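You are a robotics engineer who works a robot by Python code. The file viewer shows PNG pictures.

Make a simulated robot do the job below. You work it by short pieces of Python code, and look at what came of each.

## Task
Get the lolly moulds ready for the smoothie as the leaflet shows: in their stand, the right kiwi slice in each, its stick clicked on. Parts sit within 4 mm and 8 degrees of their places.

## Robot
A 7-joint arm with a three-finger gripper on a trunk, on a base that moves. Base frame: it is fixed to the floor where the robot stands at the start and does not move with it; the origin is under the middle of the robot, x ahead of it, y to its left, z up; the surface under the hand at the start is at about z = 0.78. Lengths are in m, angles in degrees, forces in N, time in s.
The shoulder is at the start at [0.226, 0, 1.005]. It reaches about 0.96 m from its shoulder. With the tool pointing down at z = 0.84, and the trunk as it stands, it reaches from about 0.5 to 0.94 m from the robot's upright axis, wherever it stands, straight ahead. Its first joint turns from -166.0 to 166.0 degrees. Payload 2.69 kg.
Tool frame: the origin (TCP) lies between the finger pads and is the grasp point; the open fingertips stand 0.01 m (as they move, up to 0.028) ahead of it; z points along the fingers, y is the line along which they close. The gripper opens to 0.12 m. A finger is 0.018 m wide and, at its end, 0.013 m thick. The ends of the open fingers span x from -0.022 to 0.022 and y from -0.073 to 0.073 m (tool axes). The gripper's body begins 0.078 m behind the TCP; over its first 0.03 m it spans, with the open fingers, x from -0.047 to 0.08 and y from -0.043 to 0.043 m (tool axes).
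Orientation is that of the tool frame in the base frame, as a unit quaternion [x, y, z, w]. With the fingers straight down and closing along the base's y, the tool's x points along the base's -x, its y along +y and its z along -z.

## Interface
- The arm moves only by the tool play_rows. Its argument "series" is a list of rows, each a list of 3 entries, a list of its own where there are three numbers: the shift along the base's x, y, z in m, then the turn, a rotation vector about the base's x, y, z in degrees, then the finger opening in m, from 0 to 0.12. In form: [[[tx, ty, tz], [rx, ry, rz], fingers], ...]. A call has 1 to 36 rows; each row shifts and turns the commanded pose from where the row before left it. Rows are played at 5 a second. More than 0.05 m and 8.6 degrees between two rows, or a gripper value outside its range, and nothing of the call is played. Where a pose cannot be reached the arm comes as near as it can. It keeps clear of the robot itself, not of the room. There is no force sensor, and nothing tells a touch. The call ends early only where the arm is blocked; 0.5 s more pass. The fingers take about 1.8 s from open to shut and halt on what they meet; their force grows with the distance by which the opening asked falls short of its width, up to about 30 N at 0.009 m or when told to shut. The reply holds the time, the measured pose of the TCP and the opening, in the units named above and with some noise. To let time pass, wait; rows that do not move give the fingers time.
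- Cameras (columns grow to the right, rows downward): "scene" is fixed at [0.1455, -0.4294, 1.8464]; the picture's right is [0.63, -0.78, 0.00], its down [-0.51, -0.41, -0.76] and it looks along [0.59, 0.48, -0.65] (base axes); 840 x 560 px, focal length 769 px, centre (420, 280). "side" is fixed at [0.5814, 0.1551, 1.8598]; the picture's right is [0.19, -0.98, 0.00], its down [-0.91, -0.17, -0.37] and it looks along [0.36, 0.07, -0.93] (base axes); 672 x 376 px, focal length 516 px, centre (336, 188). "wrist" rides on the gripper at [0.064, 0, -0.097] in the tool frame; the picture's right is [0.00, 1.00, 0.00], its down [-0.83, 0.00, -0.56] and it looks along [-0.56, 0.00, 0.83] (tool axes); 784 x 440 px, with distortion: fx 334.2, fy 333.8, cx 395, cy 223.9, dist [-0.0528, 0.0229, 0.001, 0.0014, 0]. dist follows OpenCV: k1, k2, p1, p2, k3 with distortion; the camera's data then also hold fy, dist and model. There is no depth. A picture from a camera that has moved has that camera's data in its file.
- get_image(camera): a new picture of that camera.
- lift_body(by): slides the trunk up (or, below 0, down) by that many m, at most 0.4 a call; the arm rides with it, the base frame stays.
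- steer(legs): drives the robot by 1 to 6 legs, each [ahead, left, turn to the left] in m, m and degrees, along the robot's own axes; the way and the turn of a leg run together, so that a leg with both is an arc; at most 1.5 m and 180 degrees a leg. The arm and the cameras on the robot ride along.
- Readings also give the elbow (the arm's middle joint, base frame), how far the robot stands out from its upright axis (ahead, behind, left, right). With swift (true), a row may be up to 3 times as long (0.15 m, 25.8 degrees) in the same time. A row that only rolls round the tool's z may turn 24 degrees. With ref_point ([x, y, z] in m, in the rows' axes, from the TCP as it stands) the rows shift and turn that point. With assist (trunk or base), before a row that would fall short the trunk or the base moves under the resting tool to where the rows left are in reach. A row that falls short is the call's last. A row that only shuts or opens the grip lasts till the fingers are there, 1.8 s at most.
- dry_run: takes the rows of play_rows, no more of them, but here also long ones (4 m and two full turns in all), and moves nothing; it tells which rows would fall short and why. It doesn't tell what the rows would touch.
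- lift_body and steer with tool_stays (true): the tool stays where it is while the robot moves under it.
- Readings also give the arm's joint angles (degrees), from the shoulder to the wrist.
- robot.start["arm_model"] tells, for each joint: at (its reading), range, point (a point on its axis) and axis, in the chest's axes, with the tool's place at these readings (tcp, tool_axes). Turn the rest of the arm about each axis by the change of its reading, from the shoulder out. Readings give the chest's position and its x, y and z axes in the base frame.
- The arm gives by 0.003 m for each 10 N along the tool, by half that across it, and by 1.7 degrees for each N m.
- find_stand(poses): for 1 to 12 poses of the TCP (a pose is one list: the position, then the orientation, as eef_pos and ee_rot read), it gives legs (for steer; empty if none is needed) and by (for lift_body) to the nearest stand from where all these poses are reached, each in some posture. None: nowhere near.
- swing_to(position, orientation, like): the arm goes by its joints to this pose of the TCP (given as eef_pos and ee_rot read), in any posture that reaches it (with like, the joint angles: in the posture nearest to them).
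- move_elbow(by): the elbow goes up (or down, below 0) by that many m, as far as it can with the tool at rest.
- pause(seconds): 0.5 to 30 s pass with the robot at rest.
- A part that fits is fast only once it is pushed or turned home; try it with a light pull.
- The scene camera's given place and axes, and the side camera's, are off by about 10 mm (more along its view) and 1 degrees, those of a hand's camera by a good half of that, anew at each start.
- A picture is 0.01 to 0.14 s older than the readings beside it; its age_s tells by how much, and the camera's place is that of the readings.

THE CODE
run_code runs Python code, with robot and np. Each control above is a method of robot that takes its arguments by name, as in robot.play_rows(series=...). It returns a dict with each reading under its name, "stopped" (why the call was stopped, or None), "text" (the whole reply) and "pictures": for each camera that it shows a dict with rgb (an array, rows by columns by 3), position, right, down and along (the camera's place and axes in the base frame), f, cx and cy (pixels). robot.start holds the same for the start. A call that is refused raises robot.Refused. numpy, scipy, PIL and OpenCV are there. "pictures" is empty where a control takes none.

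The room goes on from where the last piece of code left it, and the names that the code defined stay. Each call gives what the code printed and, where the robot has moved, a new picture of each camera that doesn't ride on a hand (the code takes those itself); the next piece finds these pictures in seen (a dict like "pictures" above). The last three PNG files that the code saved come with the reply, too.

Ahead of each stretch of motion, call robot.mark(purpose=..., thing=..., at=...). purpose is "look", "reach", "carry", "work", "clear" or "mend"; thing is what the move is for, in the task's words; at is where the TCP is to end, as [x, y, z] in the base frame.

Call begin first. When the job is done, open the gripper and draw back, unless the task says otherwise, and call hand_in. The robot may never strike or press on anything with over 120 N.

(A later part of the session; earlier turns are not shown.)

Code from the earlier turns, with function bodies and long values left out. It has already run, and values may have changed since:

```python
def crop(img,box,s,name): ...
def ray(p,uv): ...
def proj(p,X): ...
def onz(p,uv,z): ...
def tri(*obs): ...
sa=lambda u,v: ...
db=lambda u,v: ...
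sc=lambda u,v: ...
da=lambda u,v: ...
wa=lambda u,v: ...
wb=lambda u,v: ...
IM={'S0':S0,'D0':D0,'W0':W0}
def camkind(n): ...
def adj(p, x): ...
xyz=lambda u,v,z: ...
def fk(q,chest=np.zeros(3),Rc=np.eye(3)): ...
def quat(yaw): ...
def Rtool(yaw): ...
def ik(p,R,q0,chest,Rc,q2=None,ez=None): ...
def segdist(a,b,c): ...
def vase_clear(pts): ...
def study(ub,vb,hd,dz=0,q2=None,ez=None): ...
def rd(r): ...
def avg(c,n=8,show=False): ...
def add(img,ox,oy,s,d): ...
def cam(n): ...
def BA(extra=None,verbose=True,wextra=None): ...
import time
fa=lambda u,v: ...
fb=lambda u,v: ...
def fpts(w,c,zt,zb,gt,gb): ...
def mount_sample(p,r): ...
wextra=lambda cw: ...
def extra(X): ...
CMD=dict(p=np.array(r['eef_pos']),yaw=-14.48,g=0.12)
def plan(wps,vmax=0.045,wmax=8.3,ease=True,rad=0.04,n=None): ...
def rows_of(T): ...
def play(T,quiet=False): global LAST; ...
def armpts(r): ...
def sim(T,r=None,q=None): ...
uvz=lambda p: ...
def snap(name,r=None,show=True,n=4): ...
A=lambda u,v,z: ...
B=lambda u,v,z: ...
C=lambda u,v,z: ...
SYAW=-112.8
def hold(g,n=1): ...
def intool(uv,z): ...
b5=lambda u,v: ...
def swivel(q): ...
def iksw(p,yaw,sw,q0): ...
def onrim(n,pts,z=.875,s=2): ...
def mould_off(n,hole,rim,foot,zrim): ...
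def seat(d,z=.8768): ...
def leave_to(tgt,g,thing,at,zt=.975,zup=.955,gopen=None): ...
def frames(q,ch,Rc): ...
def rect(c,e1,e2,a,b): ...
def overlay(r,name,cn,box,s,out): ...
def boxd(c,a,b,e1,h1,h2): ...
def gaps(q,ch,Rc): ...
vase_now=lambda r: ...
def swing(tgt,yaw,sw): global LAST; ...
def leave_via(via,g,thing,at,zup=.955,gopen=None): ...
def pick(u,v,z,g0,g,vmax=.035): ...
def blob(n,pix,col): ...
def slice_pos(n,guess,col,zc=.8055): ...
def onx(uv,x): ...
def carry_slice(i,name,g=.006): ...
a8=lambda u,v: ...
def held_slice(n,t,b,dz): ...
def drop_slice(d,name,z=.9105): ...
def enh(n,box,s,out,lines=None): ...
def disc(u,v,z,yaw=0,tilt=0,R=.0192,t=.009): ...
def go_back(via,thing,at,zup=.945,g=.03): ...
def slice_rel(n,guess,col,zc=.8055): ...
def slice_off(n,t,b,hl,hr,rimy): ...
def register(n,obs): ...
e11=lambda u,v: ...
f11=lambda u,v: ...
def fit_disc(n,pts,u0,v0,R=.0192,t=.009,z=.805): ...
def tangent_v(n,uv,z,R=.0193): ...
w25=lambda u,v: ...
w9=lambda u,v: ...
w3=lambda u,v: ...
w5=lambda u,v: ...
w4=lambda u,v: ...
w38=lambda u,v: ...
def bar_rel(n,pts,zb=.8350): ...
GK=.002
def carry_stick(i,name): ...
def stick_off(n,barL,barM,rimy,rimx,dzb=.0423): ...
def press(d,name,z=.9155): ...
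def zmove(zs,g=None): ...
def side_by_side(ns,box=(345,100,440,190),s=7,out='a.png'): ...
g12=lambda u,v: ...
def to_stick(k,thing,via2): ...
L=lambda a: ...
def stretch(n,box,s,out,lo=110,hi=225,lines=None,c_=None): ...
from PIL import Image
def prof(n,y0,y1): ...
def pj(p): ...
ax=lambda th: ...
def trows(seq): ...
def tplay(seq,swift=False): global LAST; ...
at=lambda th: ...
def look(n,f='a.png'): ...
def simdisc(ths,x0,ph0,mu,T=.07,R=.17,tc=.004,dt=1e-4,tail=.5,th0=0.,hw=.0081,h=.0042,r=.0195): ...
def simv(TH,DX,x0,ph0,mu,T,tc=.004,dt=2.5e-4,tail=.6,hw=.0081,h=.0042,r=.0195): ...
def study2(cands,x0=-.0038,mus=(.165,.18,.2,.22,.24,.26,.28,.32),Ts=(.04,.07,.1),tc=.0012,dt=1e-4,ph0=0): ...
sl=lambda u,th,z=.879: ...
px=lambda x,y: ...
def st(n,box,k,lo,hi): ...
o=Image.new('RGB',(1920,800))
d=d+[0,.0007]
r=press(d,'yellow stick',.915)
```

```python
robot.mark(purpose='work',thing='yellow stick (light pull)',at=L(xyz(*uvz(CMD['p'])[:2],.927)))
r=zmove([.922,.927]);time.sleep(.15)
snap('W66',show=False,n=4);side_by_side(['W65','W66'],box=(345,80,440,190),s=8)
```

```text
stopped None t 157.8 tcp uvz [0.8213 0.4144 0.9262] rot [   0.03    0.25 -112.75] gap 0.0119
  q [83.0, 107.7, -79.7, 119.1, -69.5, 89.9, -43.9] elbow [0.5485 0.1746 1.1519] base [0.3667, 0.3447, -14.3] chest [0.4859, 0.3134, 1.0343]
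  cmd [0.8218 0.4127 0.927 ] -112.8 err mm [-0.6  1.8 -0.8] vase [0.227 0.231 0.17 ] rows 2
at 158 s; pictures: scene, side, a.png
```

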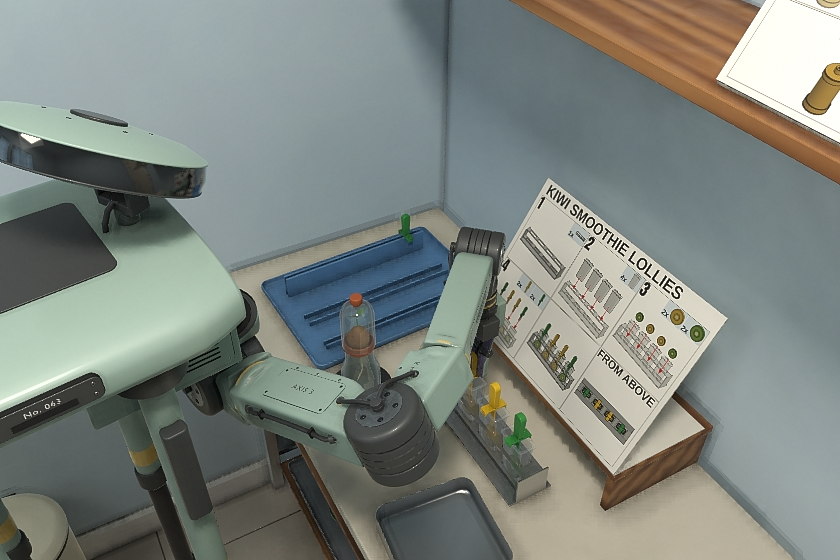

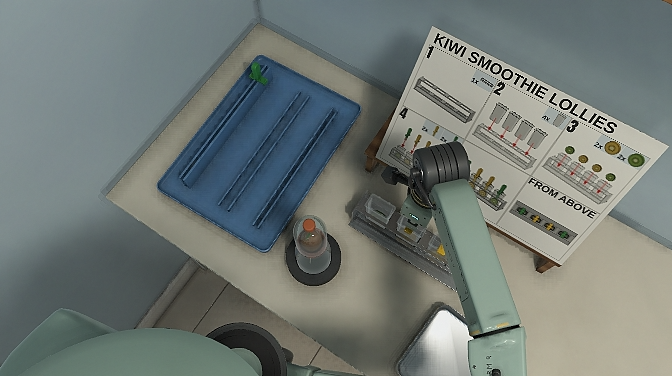

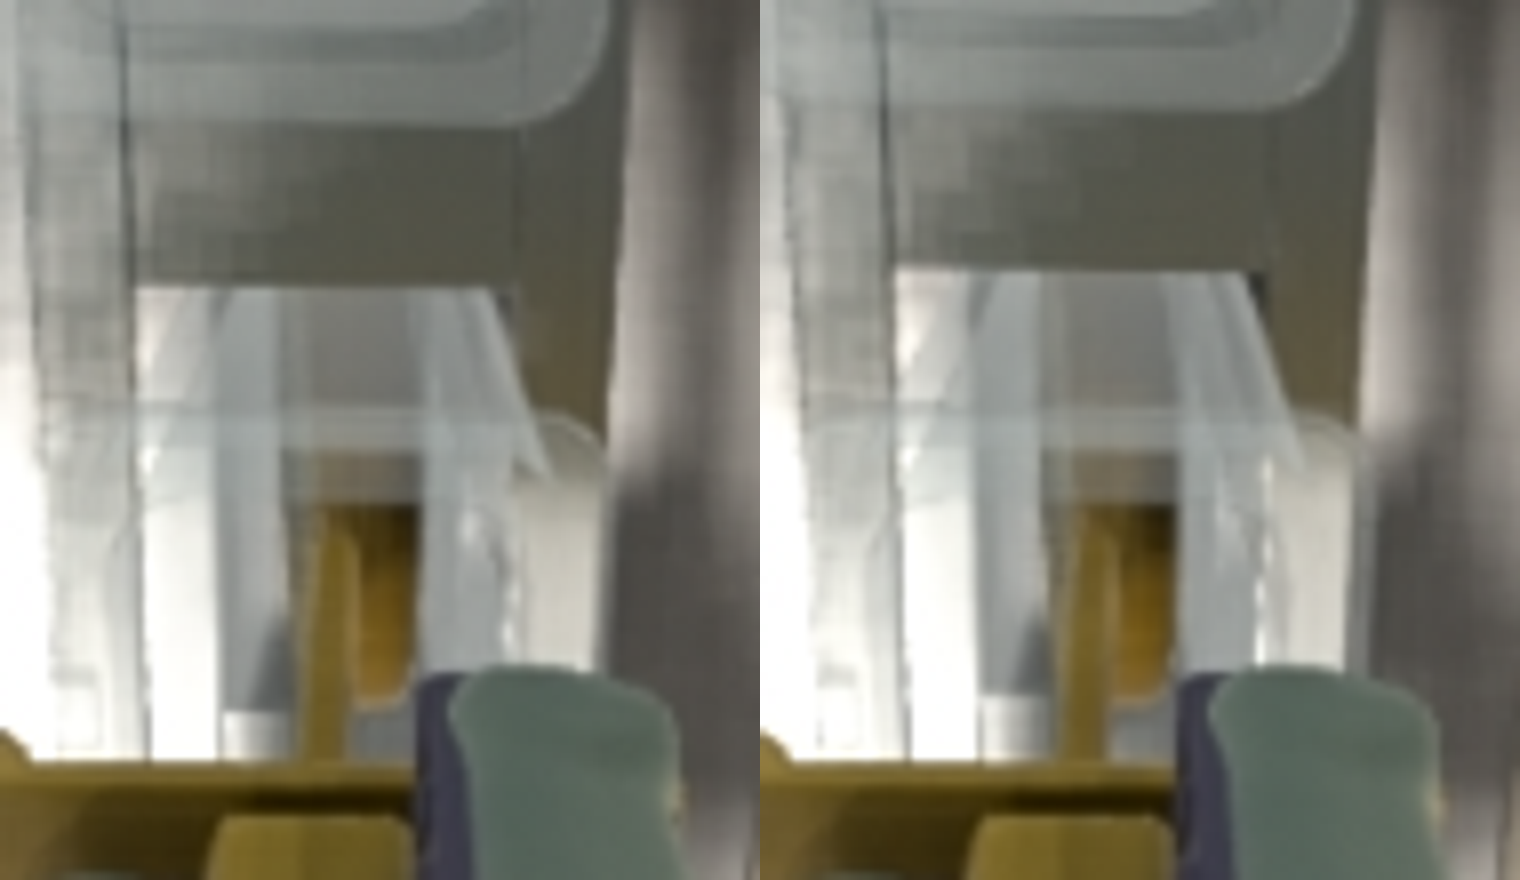

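```python
r=zmove([.9215])
robot.mark(purpose='clear',thing='yellow stick',at=L(CMD['p']))
r=play(hold(.034))
snap('W67',show=False,n=4)
r=to_stick(3,'green stick',((.89,.76,.98),-30))
snap('W68',show=False);crop(IM['W68']['rgb'],(325,90,445,260),8,'a.png')
Image.fromarray(IM['W67']['rgb'][0:200,330:450]).resize((720,1200),Image.BICUBIC).save('b.png')
```

```text
stopped None t 158.4 tcp uvz [0.8227 0.4125 0.9231] rot [   0.03    0.25 -112.75] gap 0.0119
  q [83.1, 107.4, -80.2, 119.3, -70.1, 89.6, -43.9] elbow [0.5485 0.1727 1.1483] base [0.3666, 0.3447, -14.3] chest [0.4859, 0.3134, 1.0346]
  cmd [0.8218 0.4127 0.9215] -112.8 err mm [ 0.9 -0.2  1.6] vase [0.228 0.229 0.171] rows 1
stopped None t 159.1 tcp uvz [0.8215 0.4141 0.9215] rot [   0.03    0.25 -112.75] gap 0.0342
  q [83.1, 107.3, -80.3, 119.4, -70.2, 89.5, -43.8] elbow [0.5488 0.1738 1.1441] base [0.3667, 0.3447, -14.3] chest [0.486, 0.3133, 1.0345]
  cmd [0.8218 0.4127 0.9215] -112.8 err mm [-0.3  1.4  0. ] vase [0.227 0.228 0.171] rows 1
stopped None t 162.3 tcp uvz [0.8902 0.7613 0.9798] rot [ -0.03   0.11 -30.13] gap 0.0342
  q [25.2, 106.9, -80.7, 87.9, -73.0, 99.7, -98.6] elbow [0.7619 0.4296 1.1475] base [0.3666, 0.3447, -14.3] chest [0.4865, 0.3134, 1.035]
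  cmd [0.89 0.76 0.98] -30.0 err mm [ 0.2  1.3 -0.2] vase [0.121 0.175 0.261] rows 13
like [  -5.3  113.1 -112.9   49.8  -58.    88.9 -123.9] sw 60
[[0.89  0.76  0.979 0.07 ]
 [0.899 0.786 0.963 0.059]
 [0.909 0.81  0.949 0.05 ]
 [0.919 0.833 0.939 0.046]
 [0.931 0.855 0.934 0.047]
 [0.943 0.877 0.934 0.052]
 [0.955 0.9   0.94  0.059]]
stopped None t 164.0 tcp uvz [0.9541 0.9004 0.9401] rot [ -0.04   0.23 -20.15] gap 0.0342
  q [-4.8, 111.4, -109.0, 49.7, -61.6, 90.3, -123.1] elbow [0.7462 0.6057 1.1554] base [0.3666, 0.3447, -14.3] chest [0.4863, 0.3135, 1.0366]
swivel 64.04785332087037 gaps [0.057 0.114 0.067] err [0.1 0.2 0.1]
at 164 s; pictures: scene, side, a.png, b.png
```

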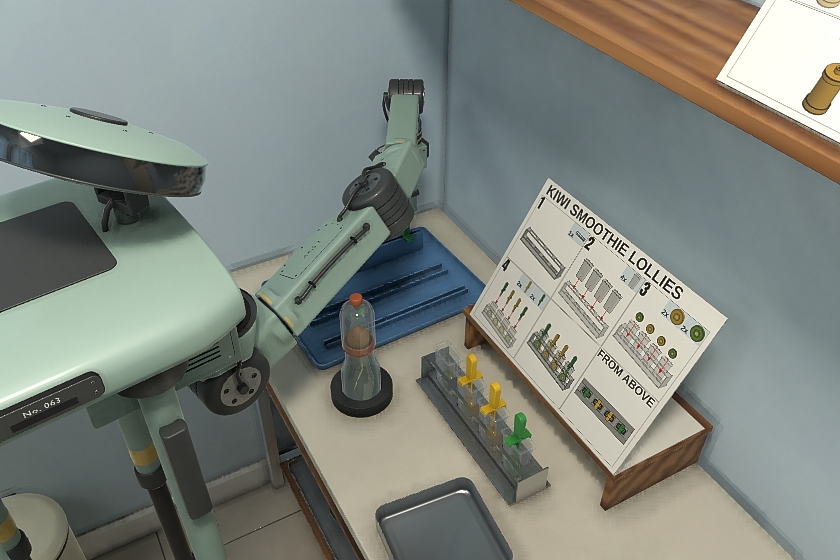

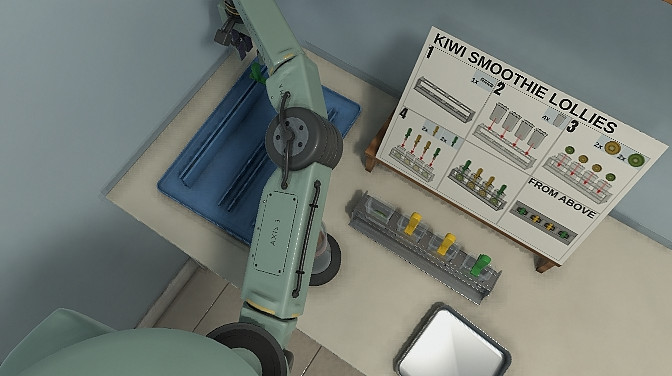

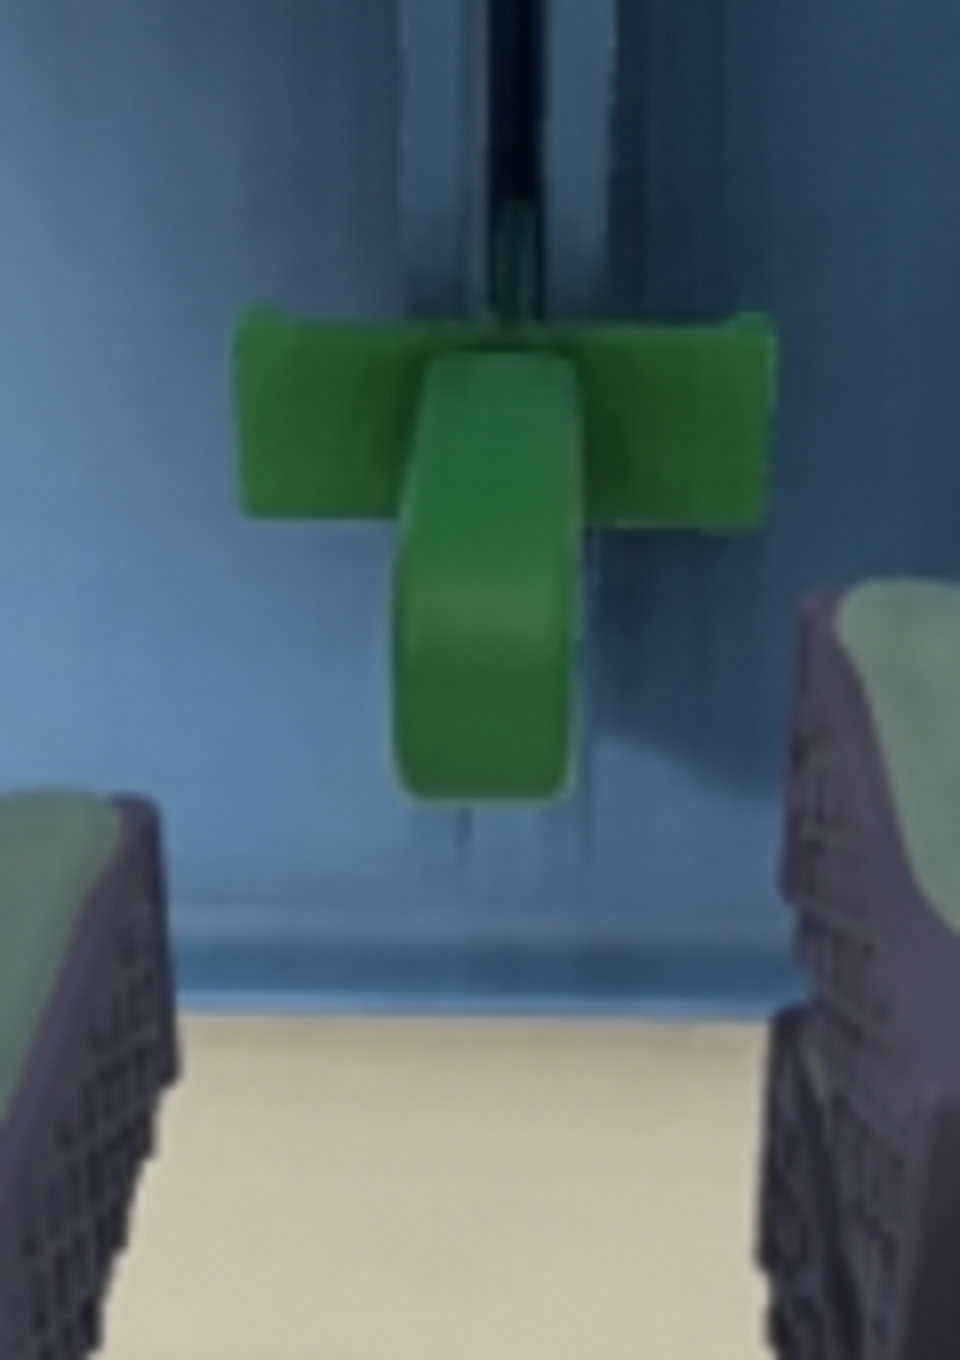

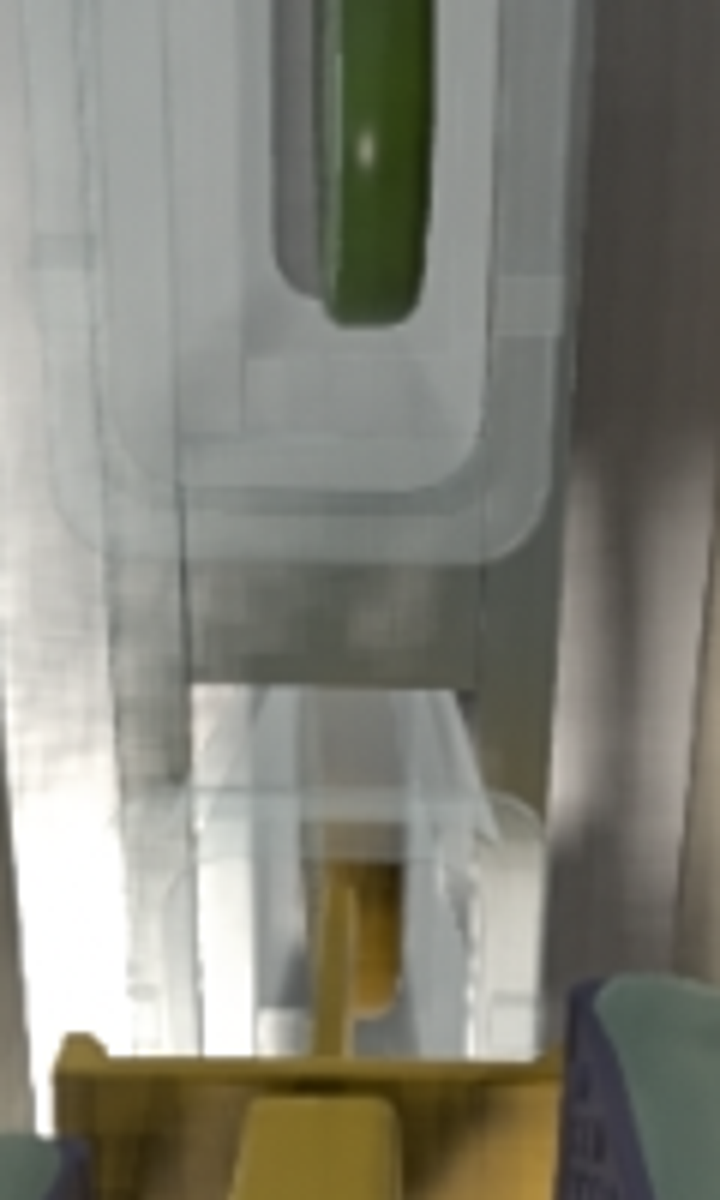

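```python
p=bar_rel('W68',[(235,331),(776,338),(243,518),(766,527)],zb=.8340);print(p)
r=pick(p[0],p[1],.876,.028,GK)
snap('W69',show=False);crop(IM['W69']['rgb'],(325,90,445,260),6,'a.png')
```

```text
bar [  1.4543  -0.2034 106.    ] len 43.02189383987245 wid 15.874157987323601 yaw 0.08485298814199077
[0.9526 0.8999]
stopped None t 165.9 tcp uvz [0.9551 0.9008 0.8765] rot [  0.09   0.13 -20.39] gap 0.0122
  q [-3.4, 108.3, -112.3, 54.4, -61.9, 83.7, -121.4] elbow [0.7562 0.5976 1.1329] base [0.3667, 0.3447, -14.3] chest [0.4867, 0.3142, 1.035]
  cmd [0.9526 0.8999 0.876 ] -20.3 err mm [2.5 0.9 0.5] vase [0.079 0.134 0.408] rows 4
swivel 62.15553626813313 [0.039 0.095 0.055]
at 166 s; pictures: scene, side, a.png
```

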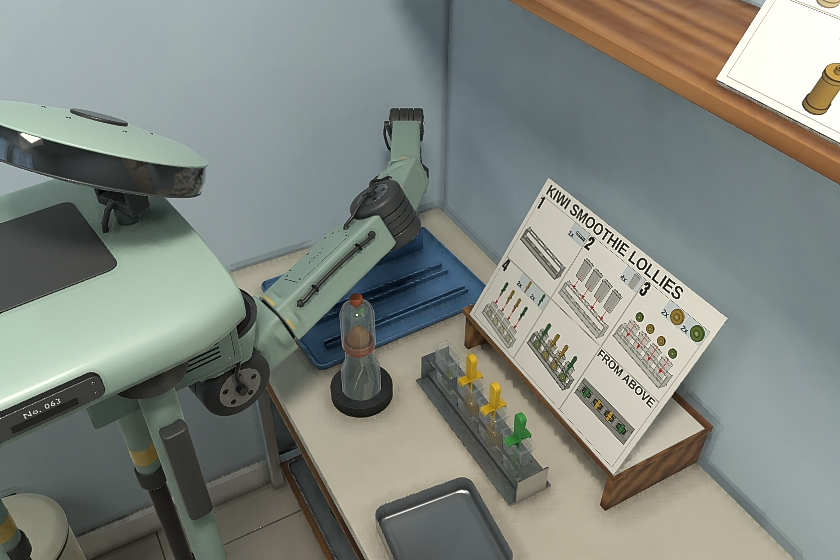

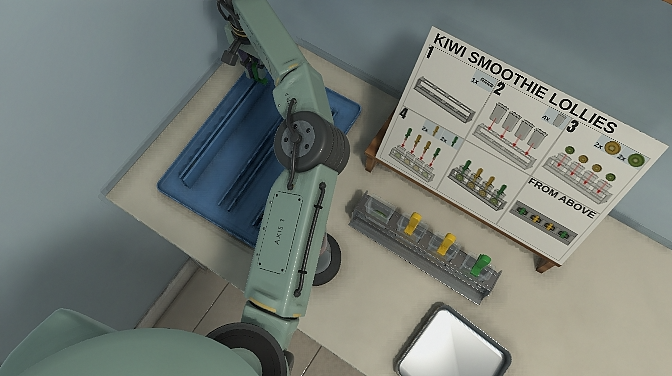

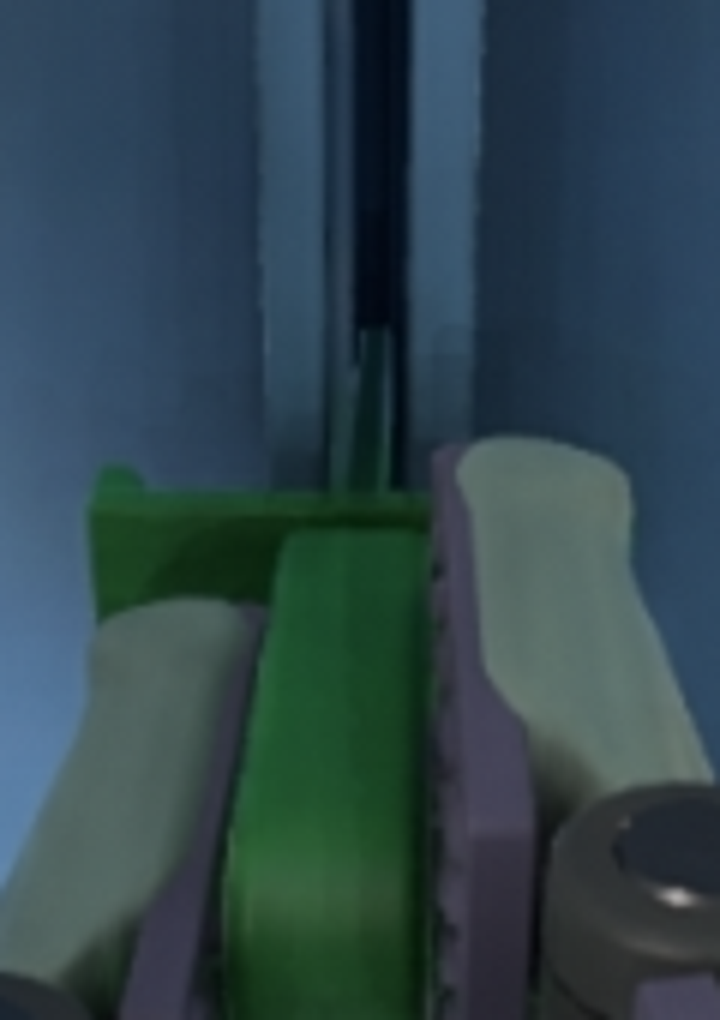

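```python
r=carry_stick(0,'green stick');print(vase_now(r))
snap('W70',show=False,n=6);crop(IM['W70']['rgb'],(325,90,445,260),8,'a.png')
o=Image.new('RGB',(1920,800));o.paste(st('W70',(325,90,445,190),8,150,255),(0,0));o.paste(st('W70',(325,90,445,190),8,70,200),(960,0));o.save('b.png')
```

```text
[[   0.953    0.9      0.897  -20.3  ]
 [   0.953    0.9      0.936  -20.3  ]
 [   0.945    0.887    0.974  -22.721]
 [   0.925    0.85     0.981  -29.631]
 [   0.904    0.813    0.985  -36.646]
 [   0.824    0.552    0.999  -97.274]
 [   0.823    0.524    0.998 -105.195]
 [   0.822    0.495    0.98  -112.357]
 [   0.822    0.489    0.951 -112.8  ]
 [   0.822    0.487    0.938 -112.8  ]]
stopped None t 169.8 tcp uvz [0.8238 0.4873 0.9371] rot [  -0.06   -0.1  -112.84] gap 0.0122
  q [72.8, 106.7, -77.3, 119.7, -69.1, 92.4, -32.2] elbow [0.6022 0.2001 1.147 ] base [0.3666, 0.3447, -14.3] chest [0.4856, 0.3136, 1.0354]
  cmd [0.822  0.4875 0.938 ] -112.8 err mm [ 1.8 -0.2 -0.9] vase [0.221 0.204 0.127] rows 17
[0.171 0.167 0.291]
at 170 s; pictures: scene, side, a.png, b.png
```

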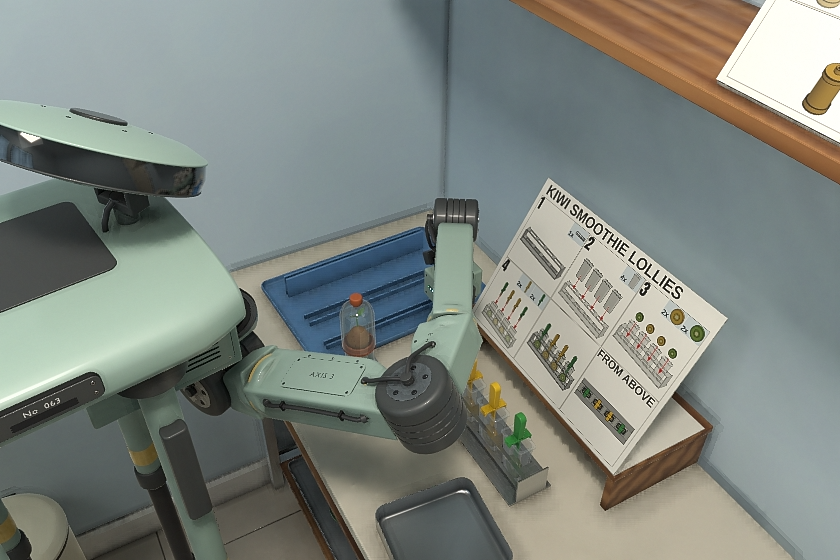

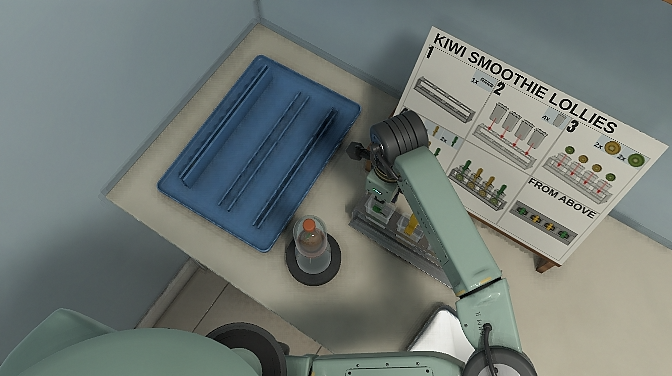

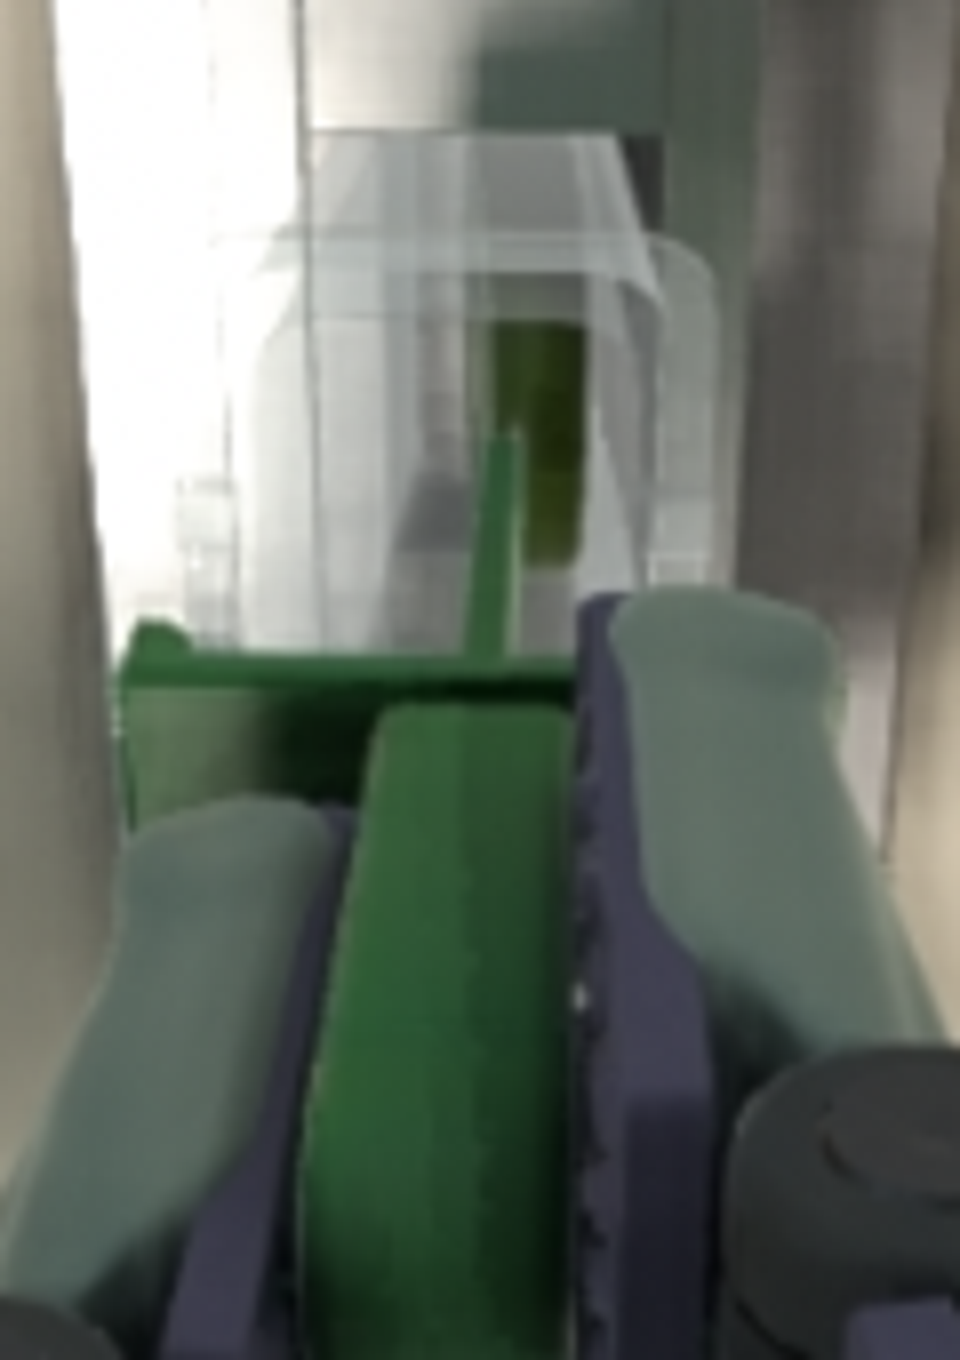

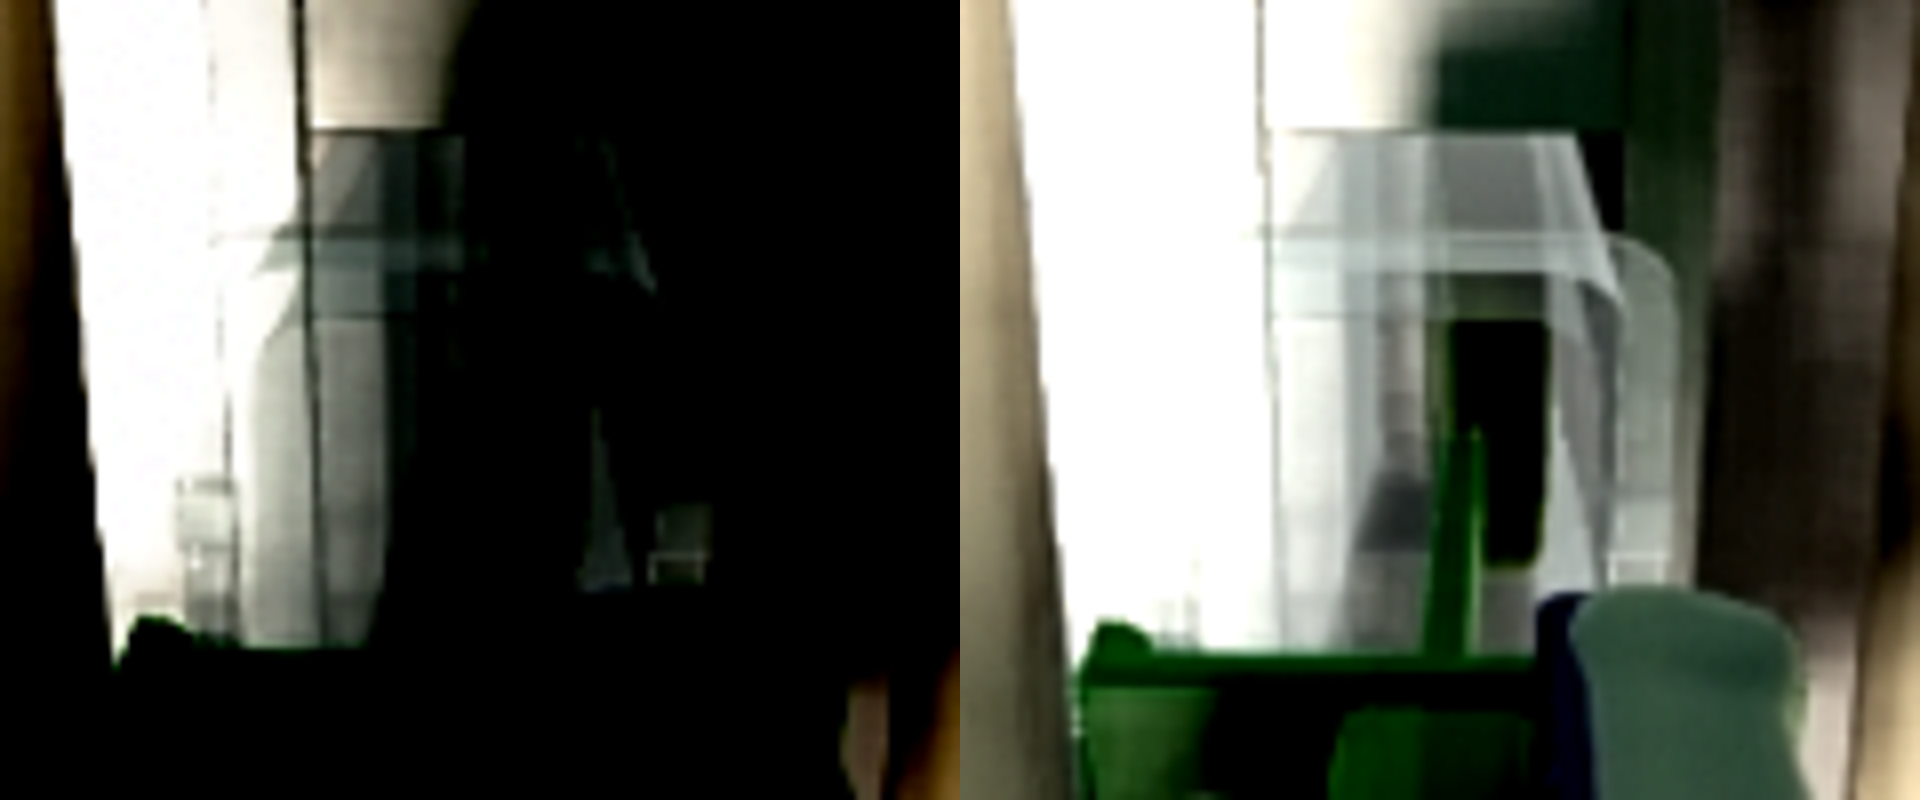

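```python
d=stick_off('W70',(119,680),(480,684),233,(718,400),dzb=.042)
assert np.all(abs(d)<.004)
d=d+[.0002,.0007]
r=press(d,'green stick',.915)
snap('W71',show=False,n=6)
crop(IM['W71']['rgb'],(325,90,445,260),8,'a.png')
```

```text
tool [  9.2459 -21.4275  42.    ] [ 9.3528 -0.0396 42.    ]
bar [0.8239 0.4901] rim [0.8212 0.4886] d [-2.7392 -1.4709]
stopped None t 171.0 tcp uvz [0.8193 0.4863 0.9238] rot [   0.      0.   -112.84] gap 0.0122
  q [73.2, 105.7, -78.9, 121.1, -70.8, 91.1, -31.8] elbow [0.605  0.1951 1.1383] base [0.3666, 0.3447, -14.3] chest [0.4857, 0.3144, 1.0366]
  cmd [0.8195 0.4867 0.915 ] -112.8 err mm [-0.1 -0.4  8.8] vase [0.222 0.193 0.125] rows 6
at 171 s; pictures: scene, side, a.png
```

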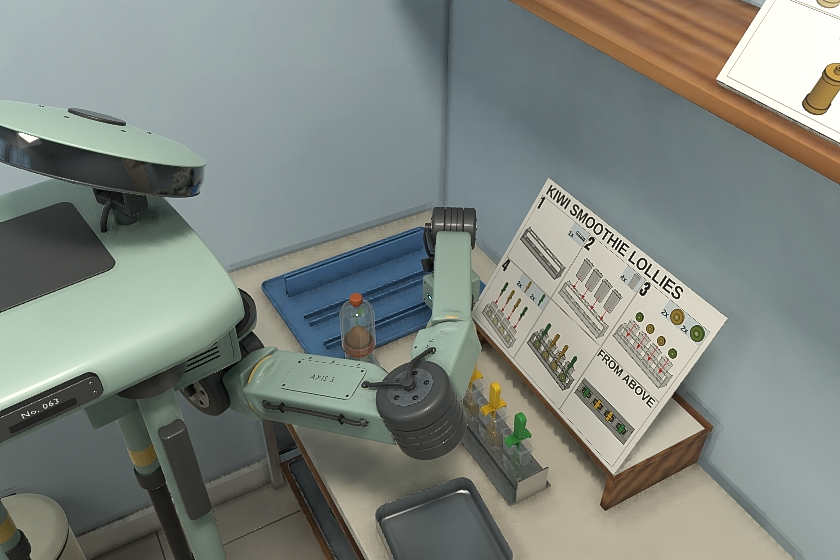

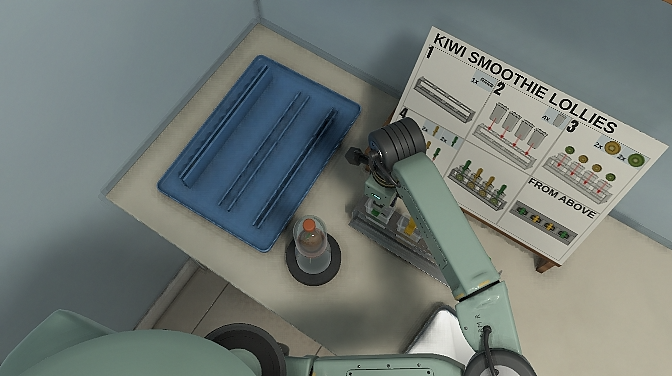

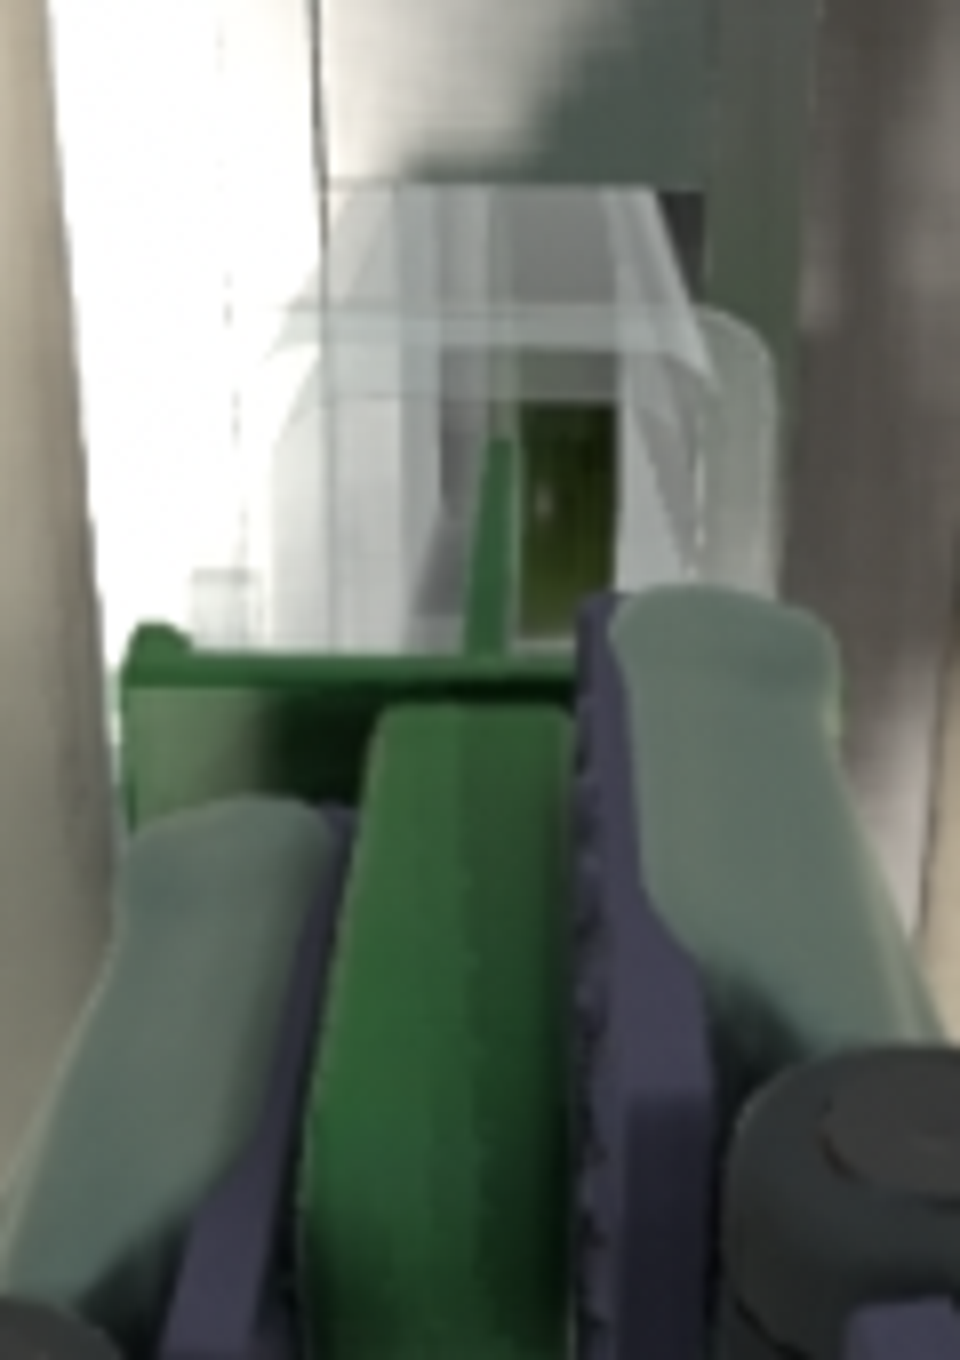

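```python
robot.mark(purpose='work',thing='green stick (light pull)',at=L(xyz(*uvz(CMD['p'])[:2],.9275)))
CMD_old=CMD['p'].copy()
u_,v_,_=uvz(CMD['p'])
r=play(np.array([np.r_[xyz(u_+a,v_,z_),SYAW,GK] for a,z_ in ((.0003,.9225),(.0008,.9275))]));time.sleep(.15)
snap('W72',show=False,n=10);side_by_side(['W71','W72'],box=(345,80,440,190),s=8)
look('W72','b.png')
```

```text
stopped None t 171.8 tcp uvz [0.8194 0.4866 0.9277] rot [  -0.03   -0.25 -112.75] gap 0.0122
  q [73.0, 106.2, -78.3, 120.8, -70.2, 91.6, -31.7] elbow [0.6036 0.2001 1.1413] base [0.3667, 0.3447, -14.3] chest [0.4875, 0.3131, 1.035]
  cmd [0.8203 0.4867 0.9275] -112.8 err mm [-0.9 -0.1  0.2] vase [0.219 0.196 0.127] rows 2
at 172 s; pictures: scene, side, a.png, b.png
```

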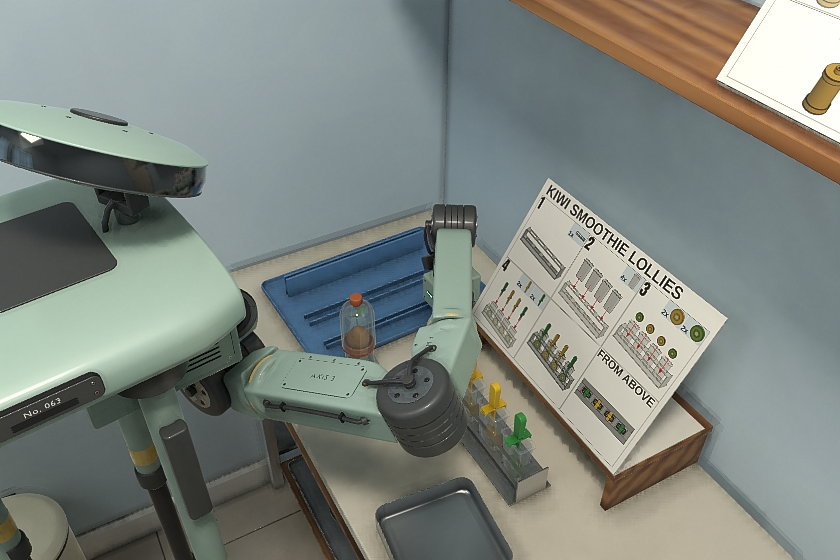

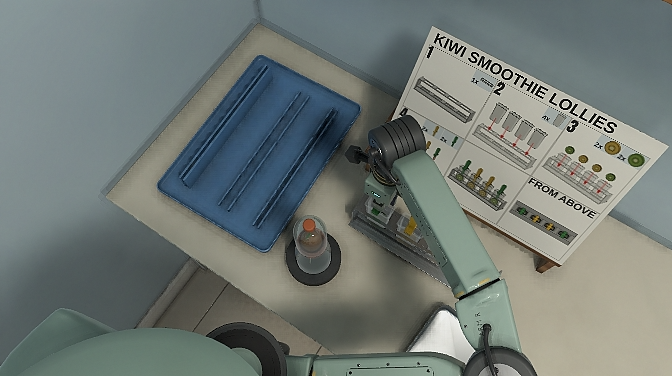

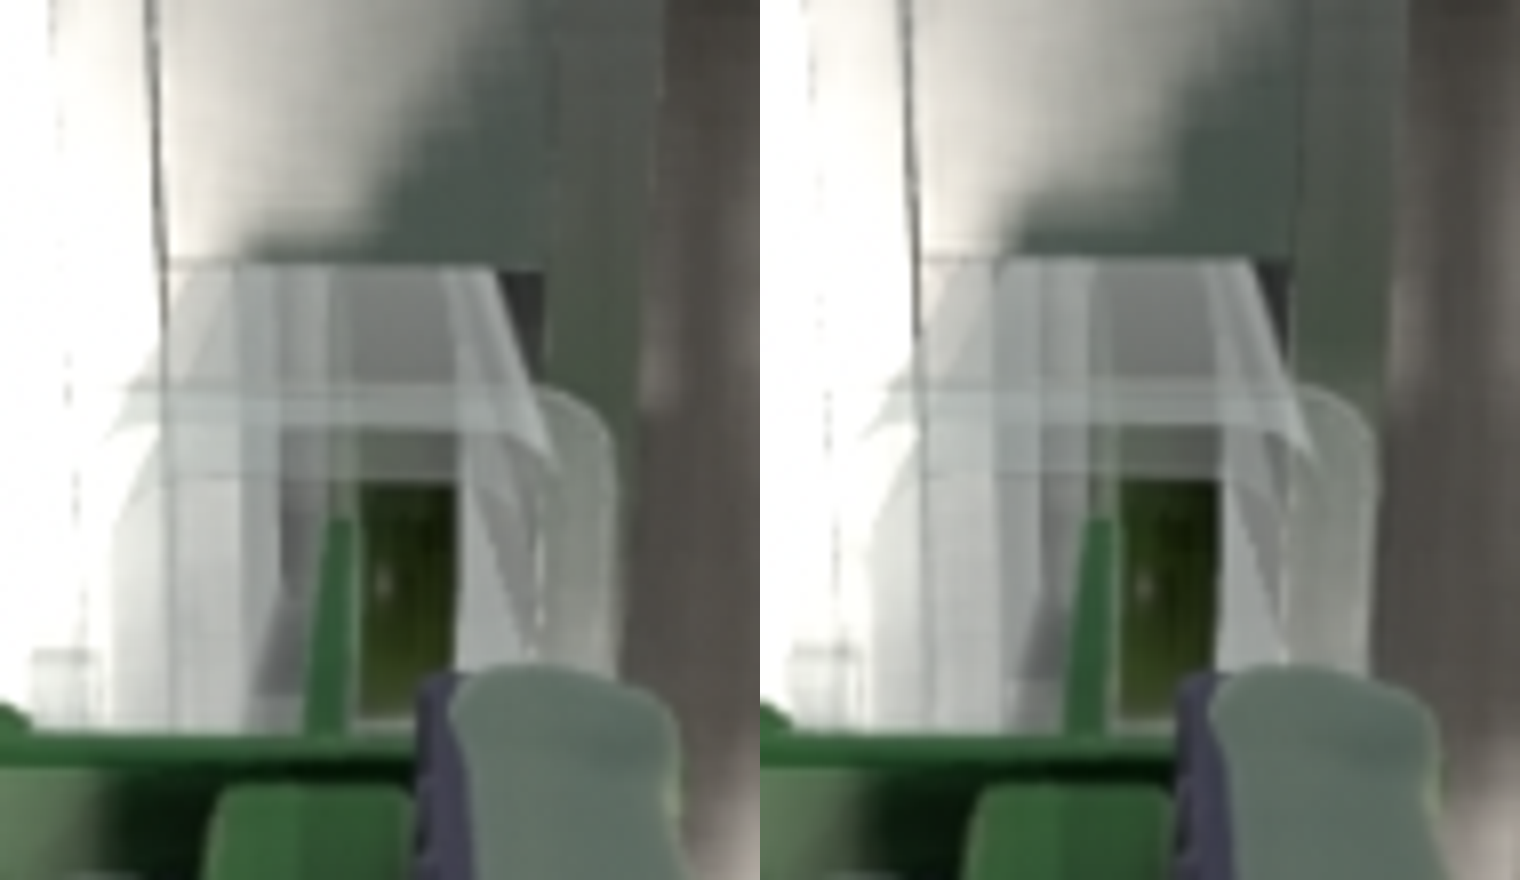

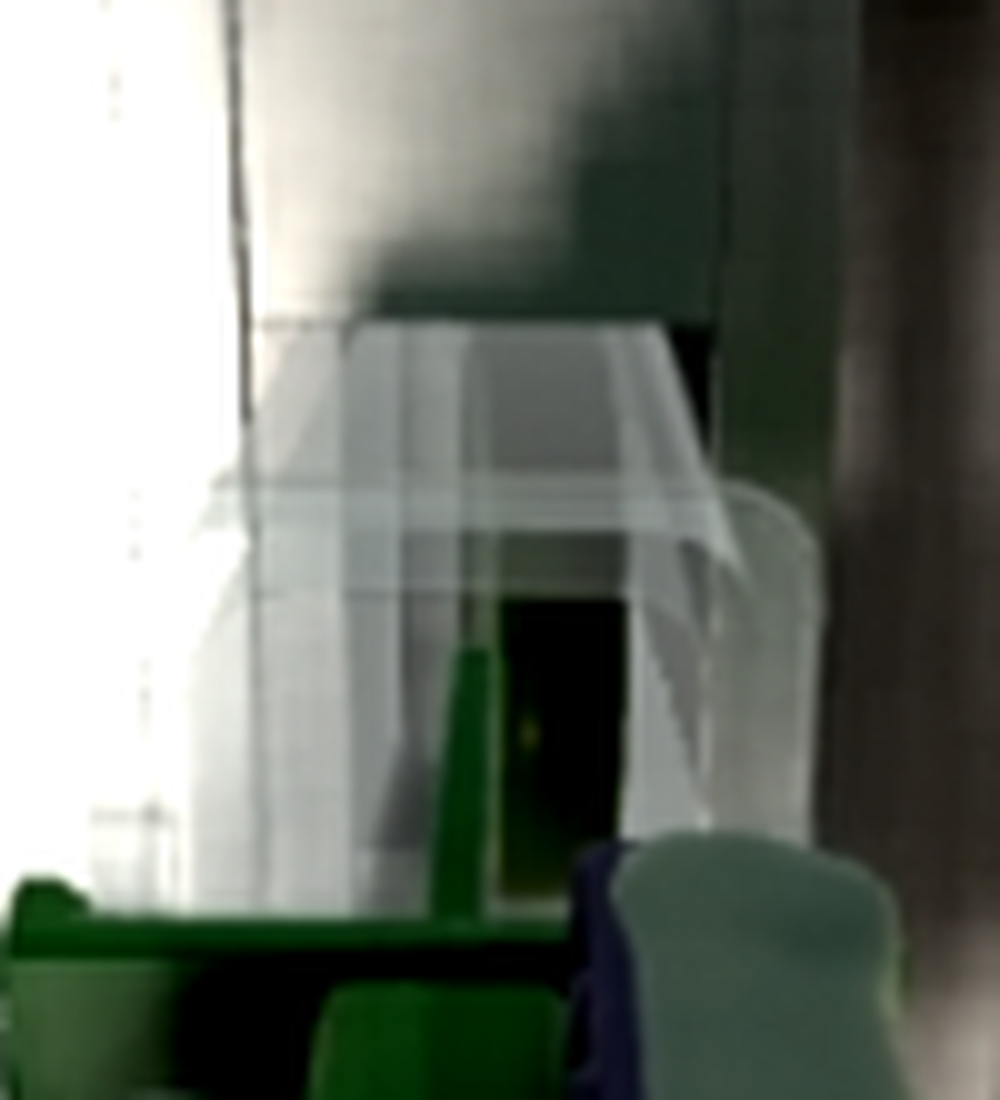

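```python
r=play(np.array([np.r_[xyz(.8197,.4868,.9218),SYAW,GK]]))
robot.mark(purpose='clear',thing='green stick',at=L(xyz(.822,.56,1.04)))
r=play(hold(.034))
snap('W73',show=False,n=4);look('W73','b.png')
T=plan([((.82,.497,.975),SYAW,.05),((.822,.56,1.04),SYAW,.08)],rad=.03)
t=robot.dry_run(series=rows_of(T))['text'];assert 'every row' in t,t
r=play(T);print(vase_now(r))
snap('W74',n=8)
s_=avg('scene',8);crop(s_['rgb'],(400,320,570,510),6,'a.png')
```

```text
stopped None t 172.2 tcp uvz [0.8199 0.4877 0.9227] rot [  -0.22   -0.13 -112.75] gap 0.0122
  q [73.0, 105.8, -78.8, 121.0, -70.6, 91.3, -31.7] elbow [0.6061 0.2001 1.1412] base [0.3667, 0.3447, -14.3] chest [0.4874, 0.313, 1.0353]
  cmd [0.8197 0.4868 0.9218] -112.8 err mm [0.2 0.9 0.9] vase [0.22  0.194 0.127] rows 1
stopped None t 172.9 tcp uvz [0.8199 0.4884 0.9228] rot [  -0.06   -0.1  -112.75] gap 0.0339
  q [73.0, 105.8, -78.9, 121.1, -70.7, 91.2, -31.7] elbow [0.6061 0.2001 1.1412] base [0.3667, 0.3447, -14.3] chest [0.4876, 0.313, 1.0352]
  cmd [0.8197 0.4868 0.9218] -112.8 err mm [0.2 1.6 1. ] vase [0.219 0.193 0.127] rows 1
stopped None t 174.4 tcp uvz [0.823  0.5615 1.0406] rot [   0.03   -0.16 -112.75] gap 0.0793
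  q [62.0, 115.3, -68.8, 109.8, -58.7, 99.5, -26.3] elbow [0.6454 0.259  1.1975] base [0.3666, 0.3447, -14.3] chest [0.4865, 0.3135, 1.0346]
  cmd [0.822 0.56  1.04 ] -112.8 err mm [1.  1.5 0.6] vase [0.211 0.255 0.121] rows 5
[0.162 0.224 0.257]
at 174 s; pictures: scene, side, b.png, w.png, a.png
```

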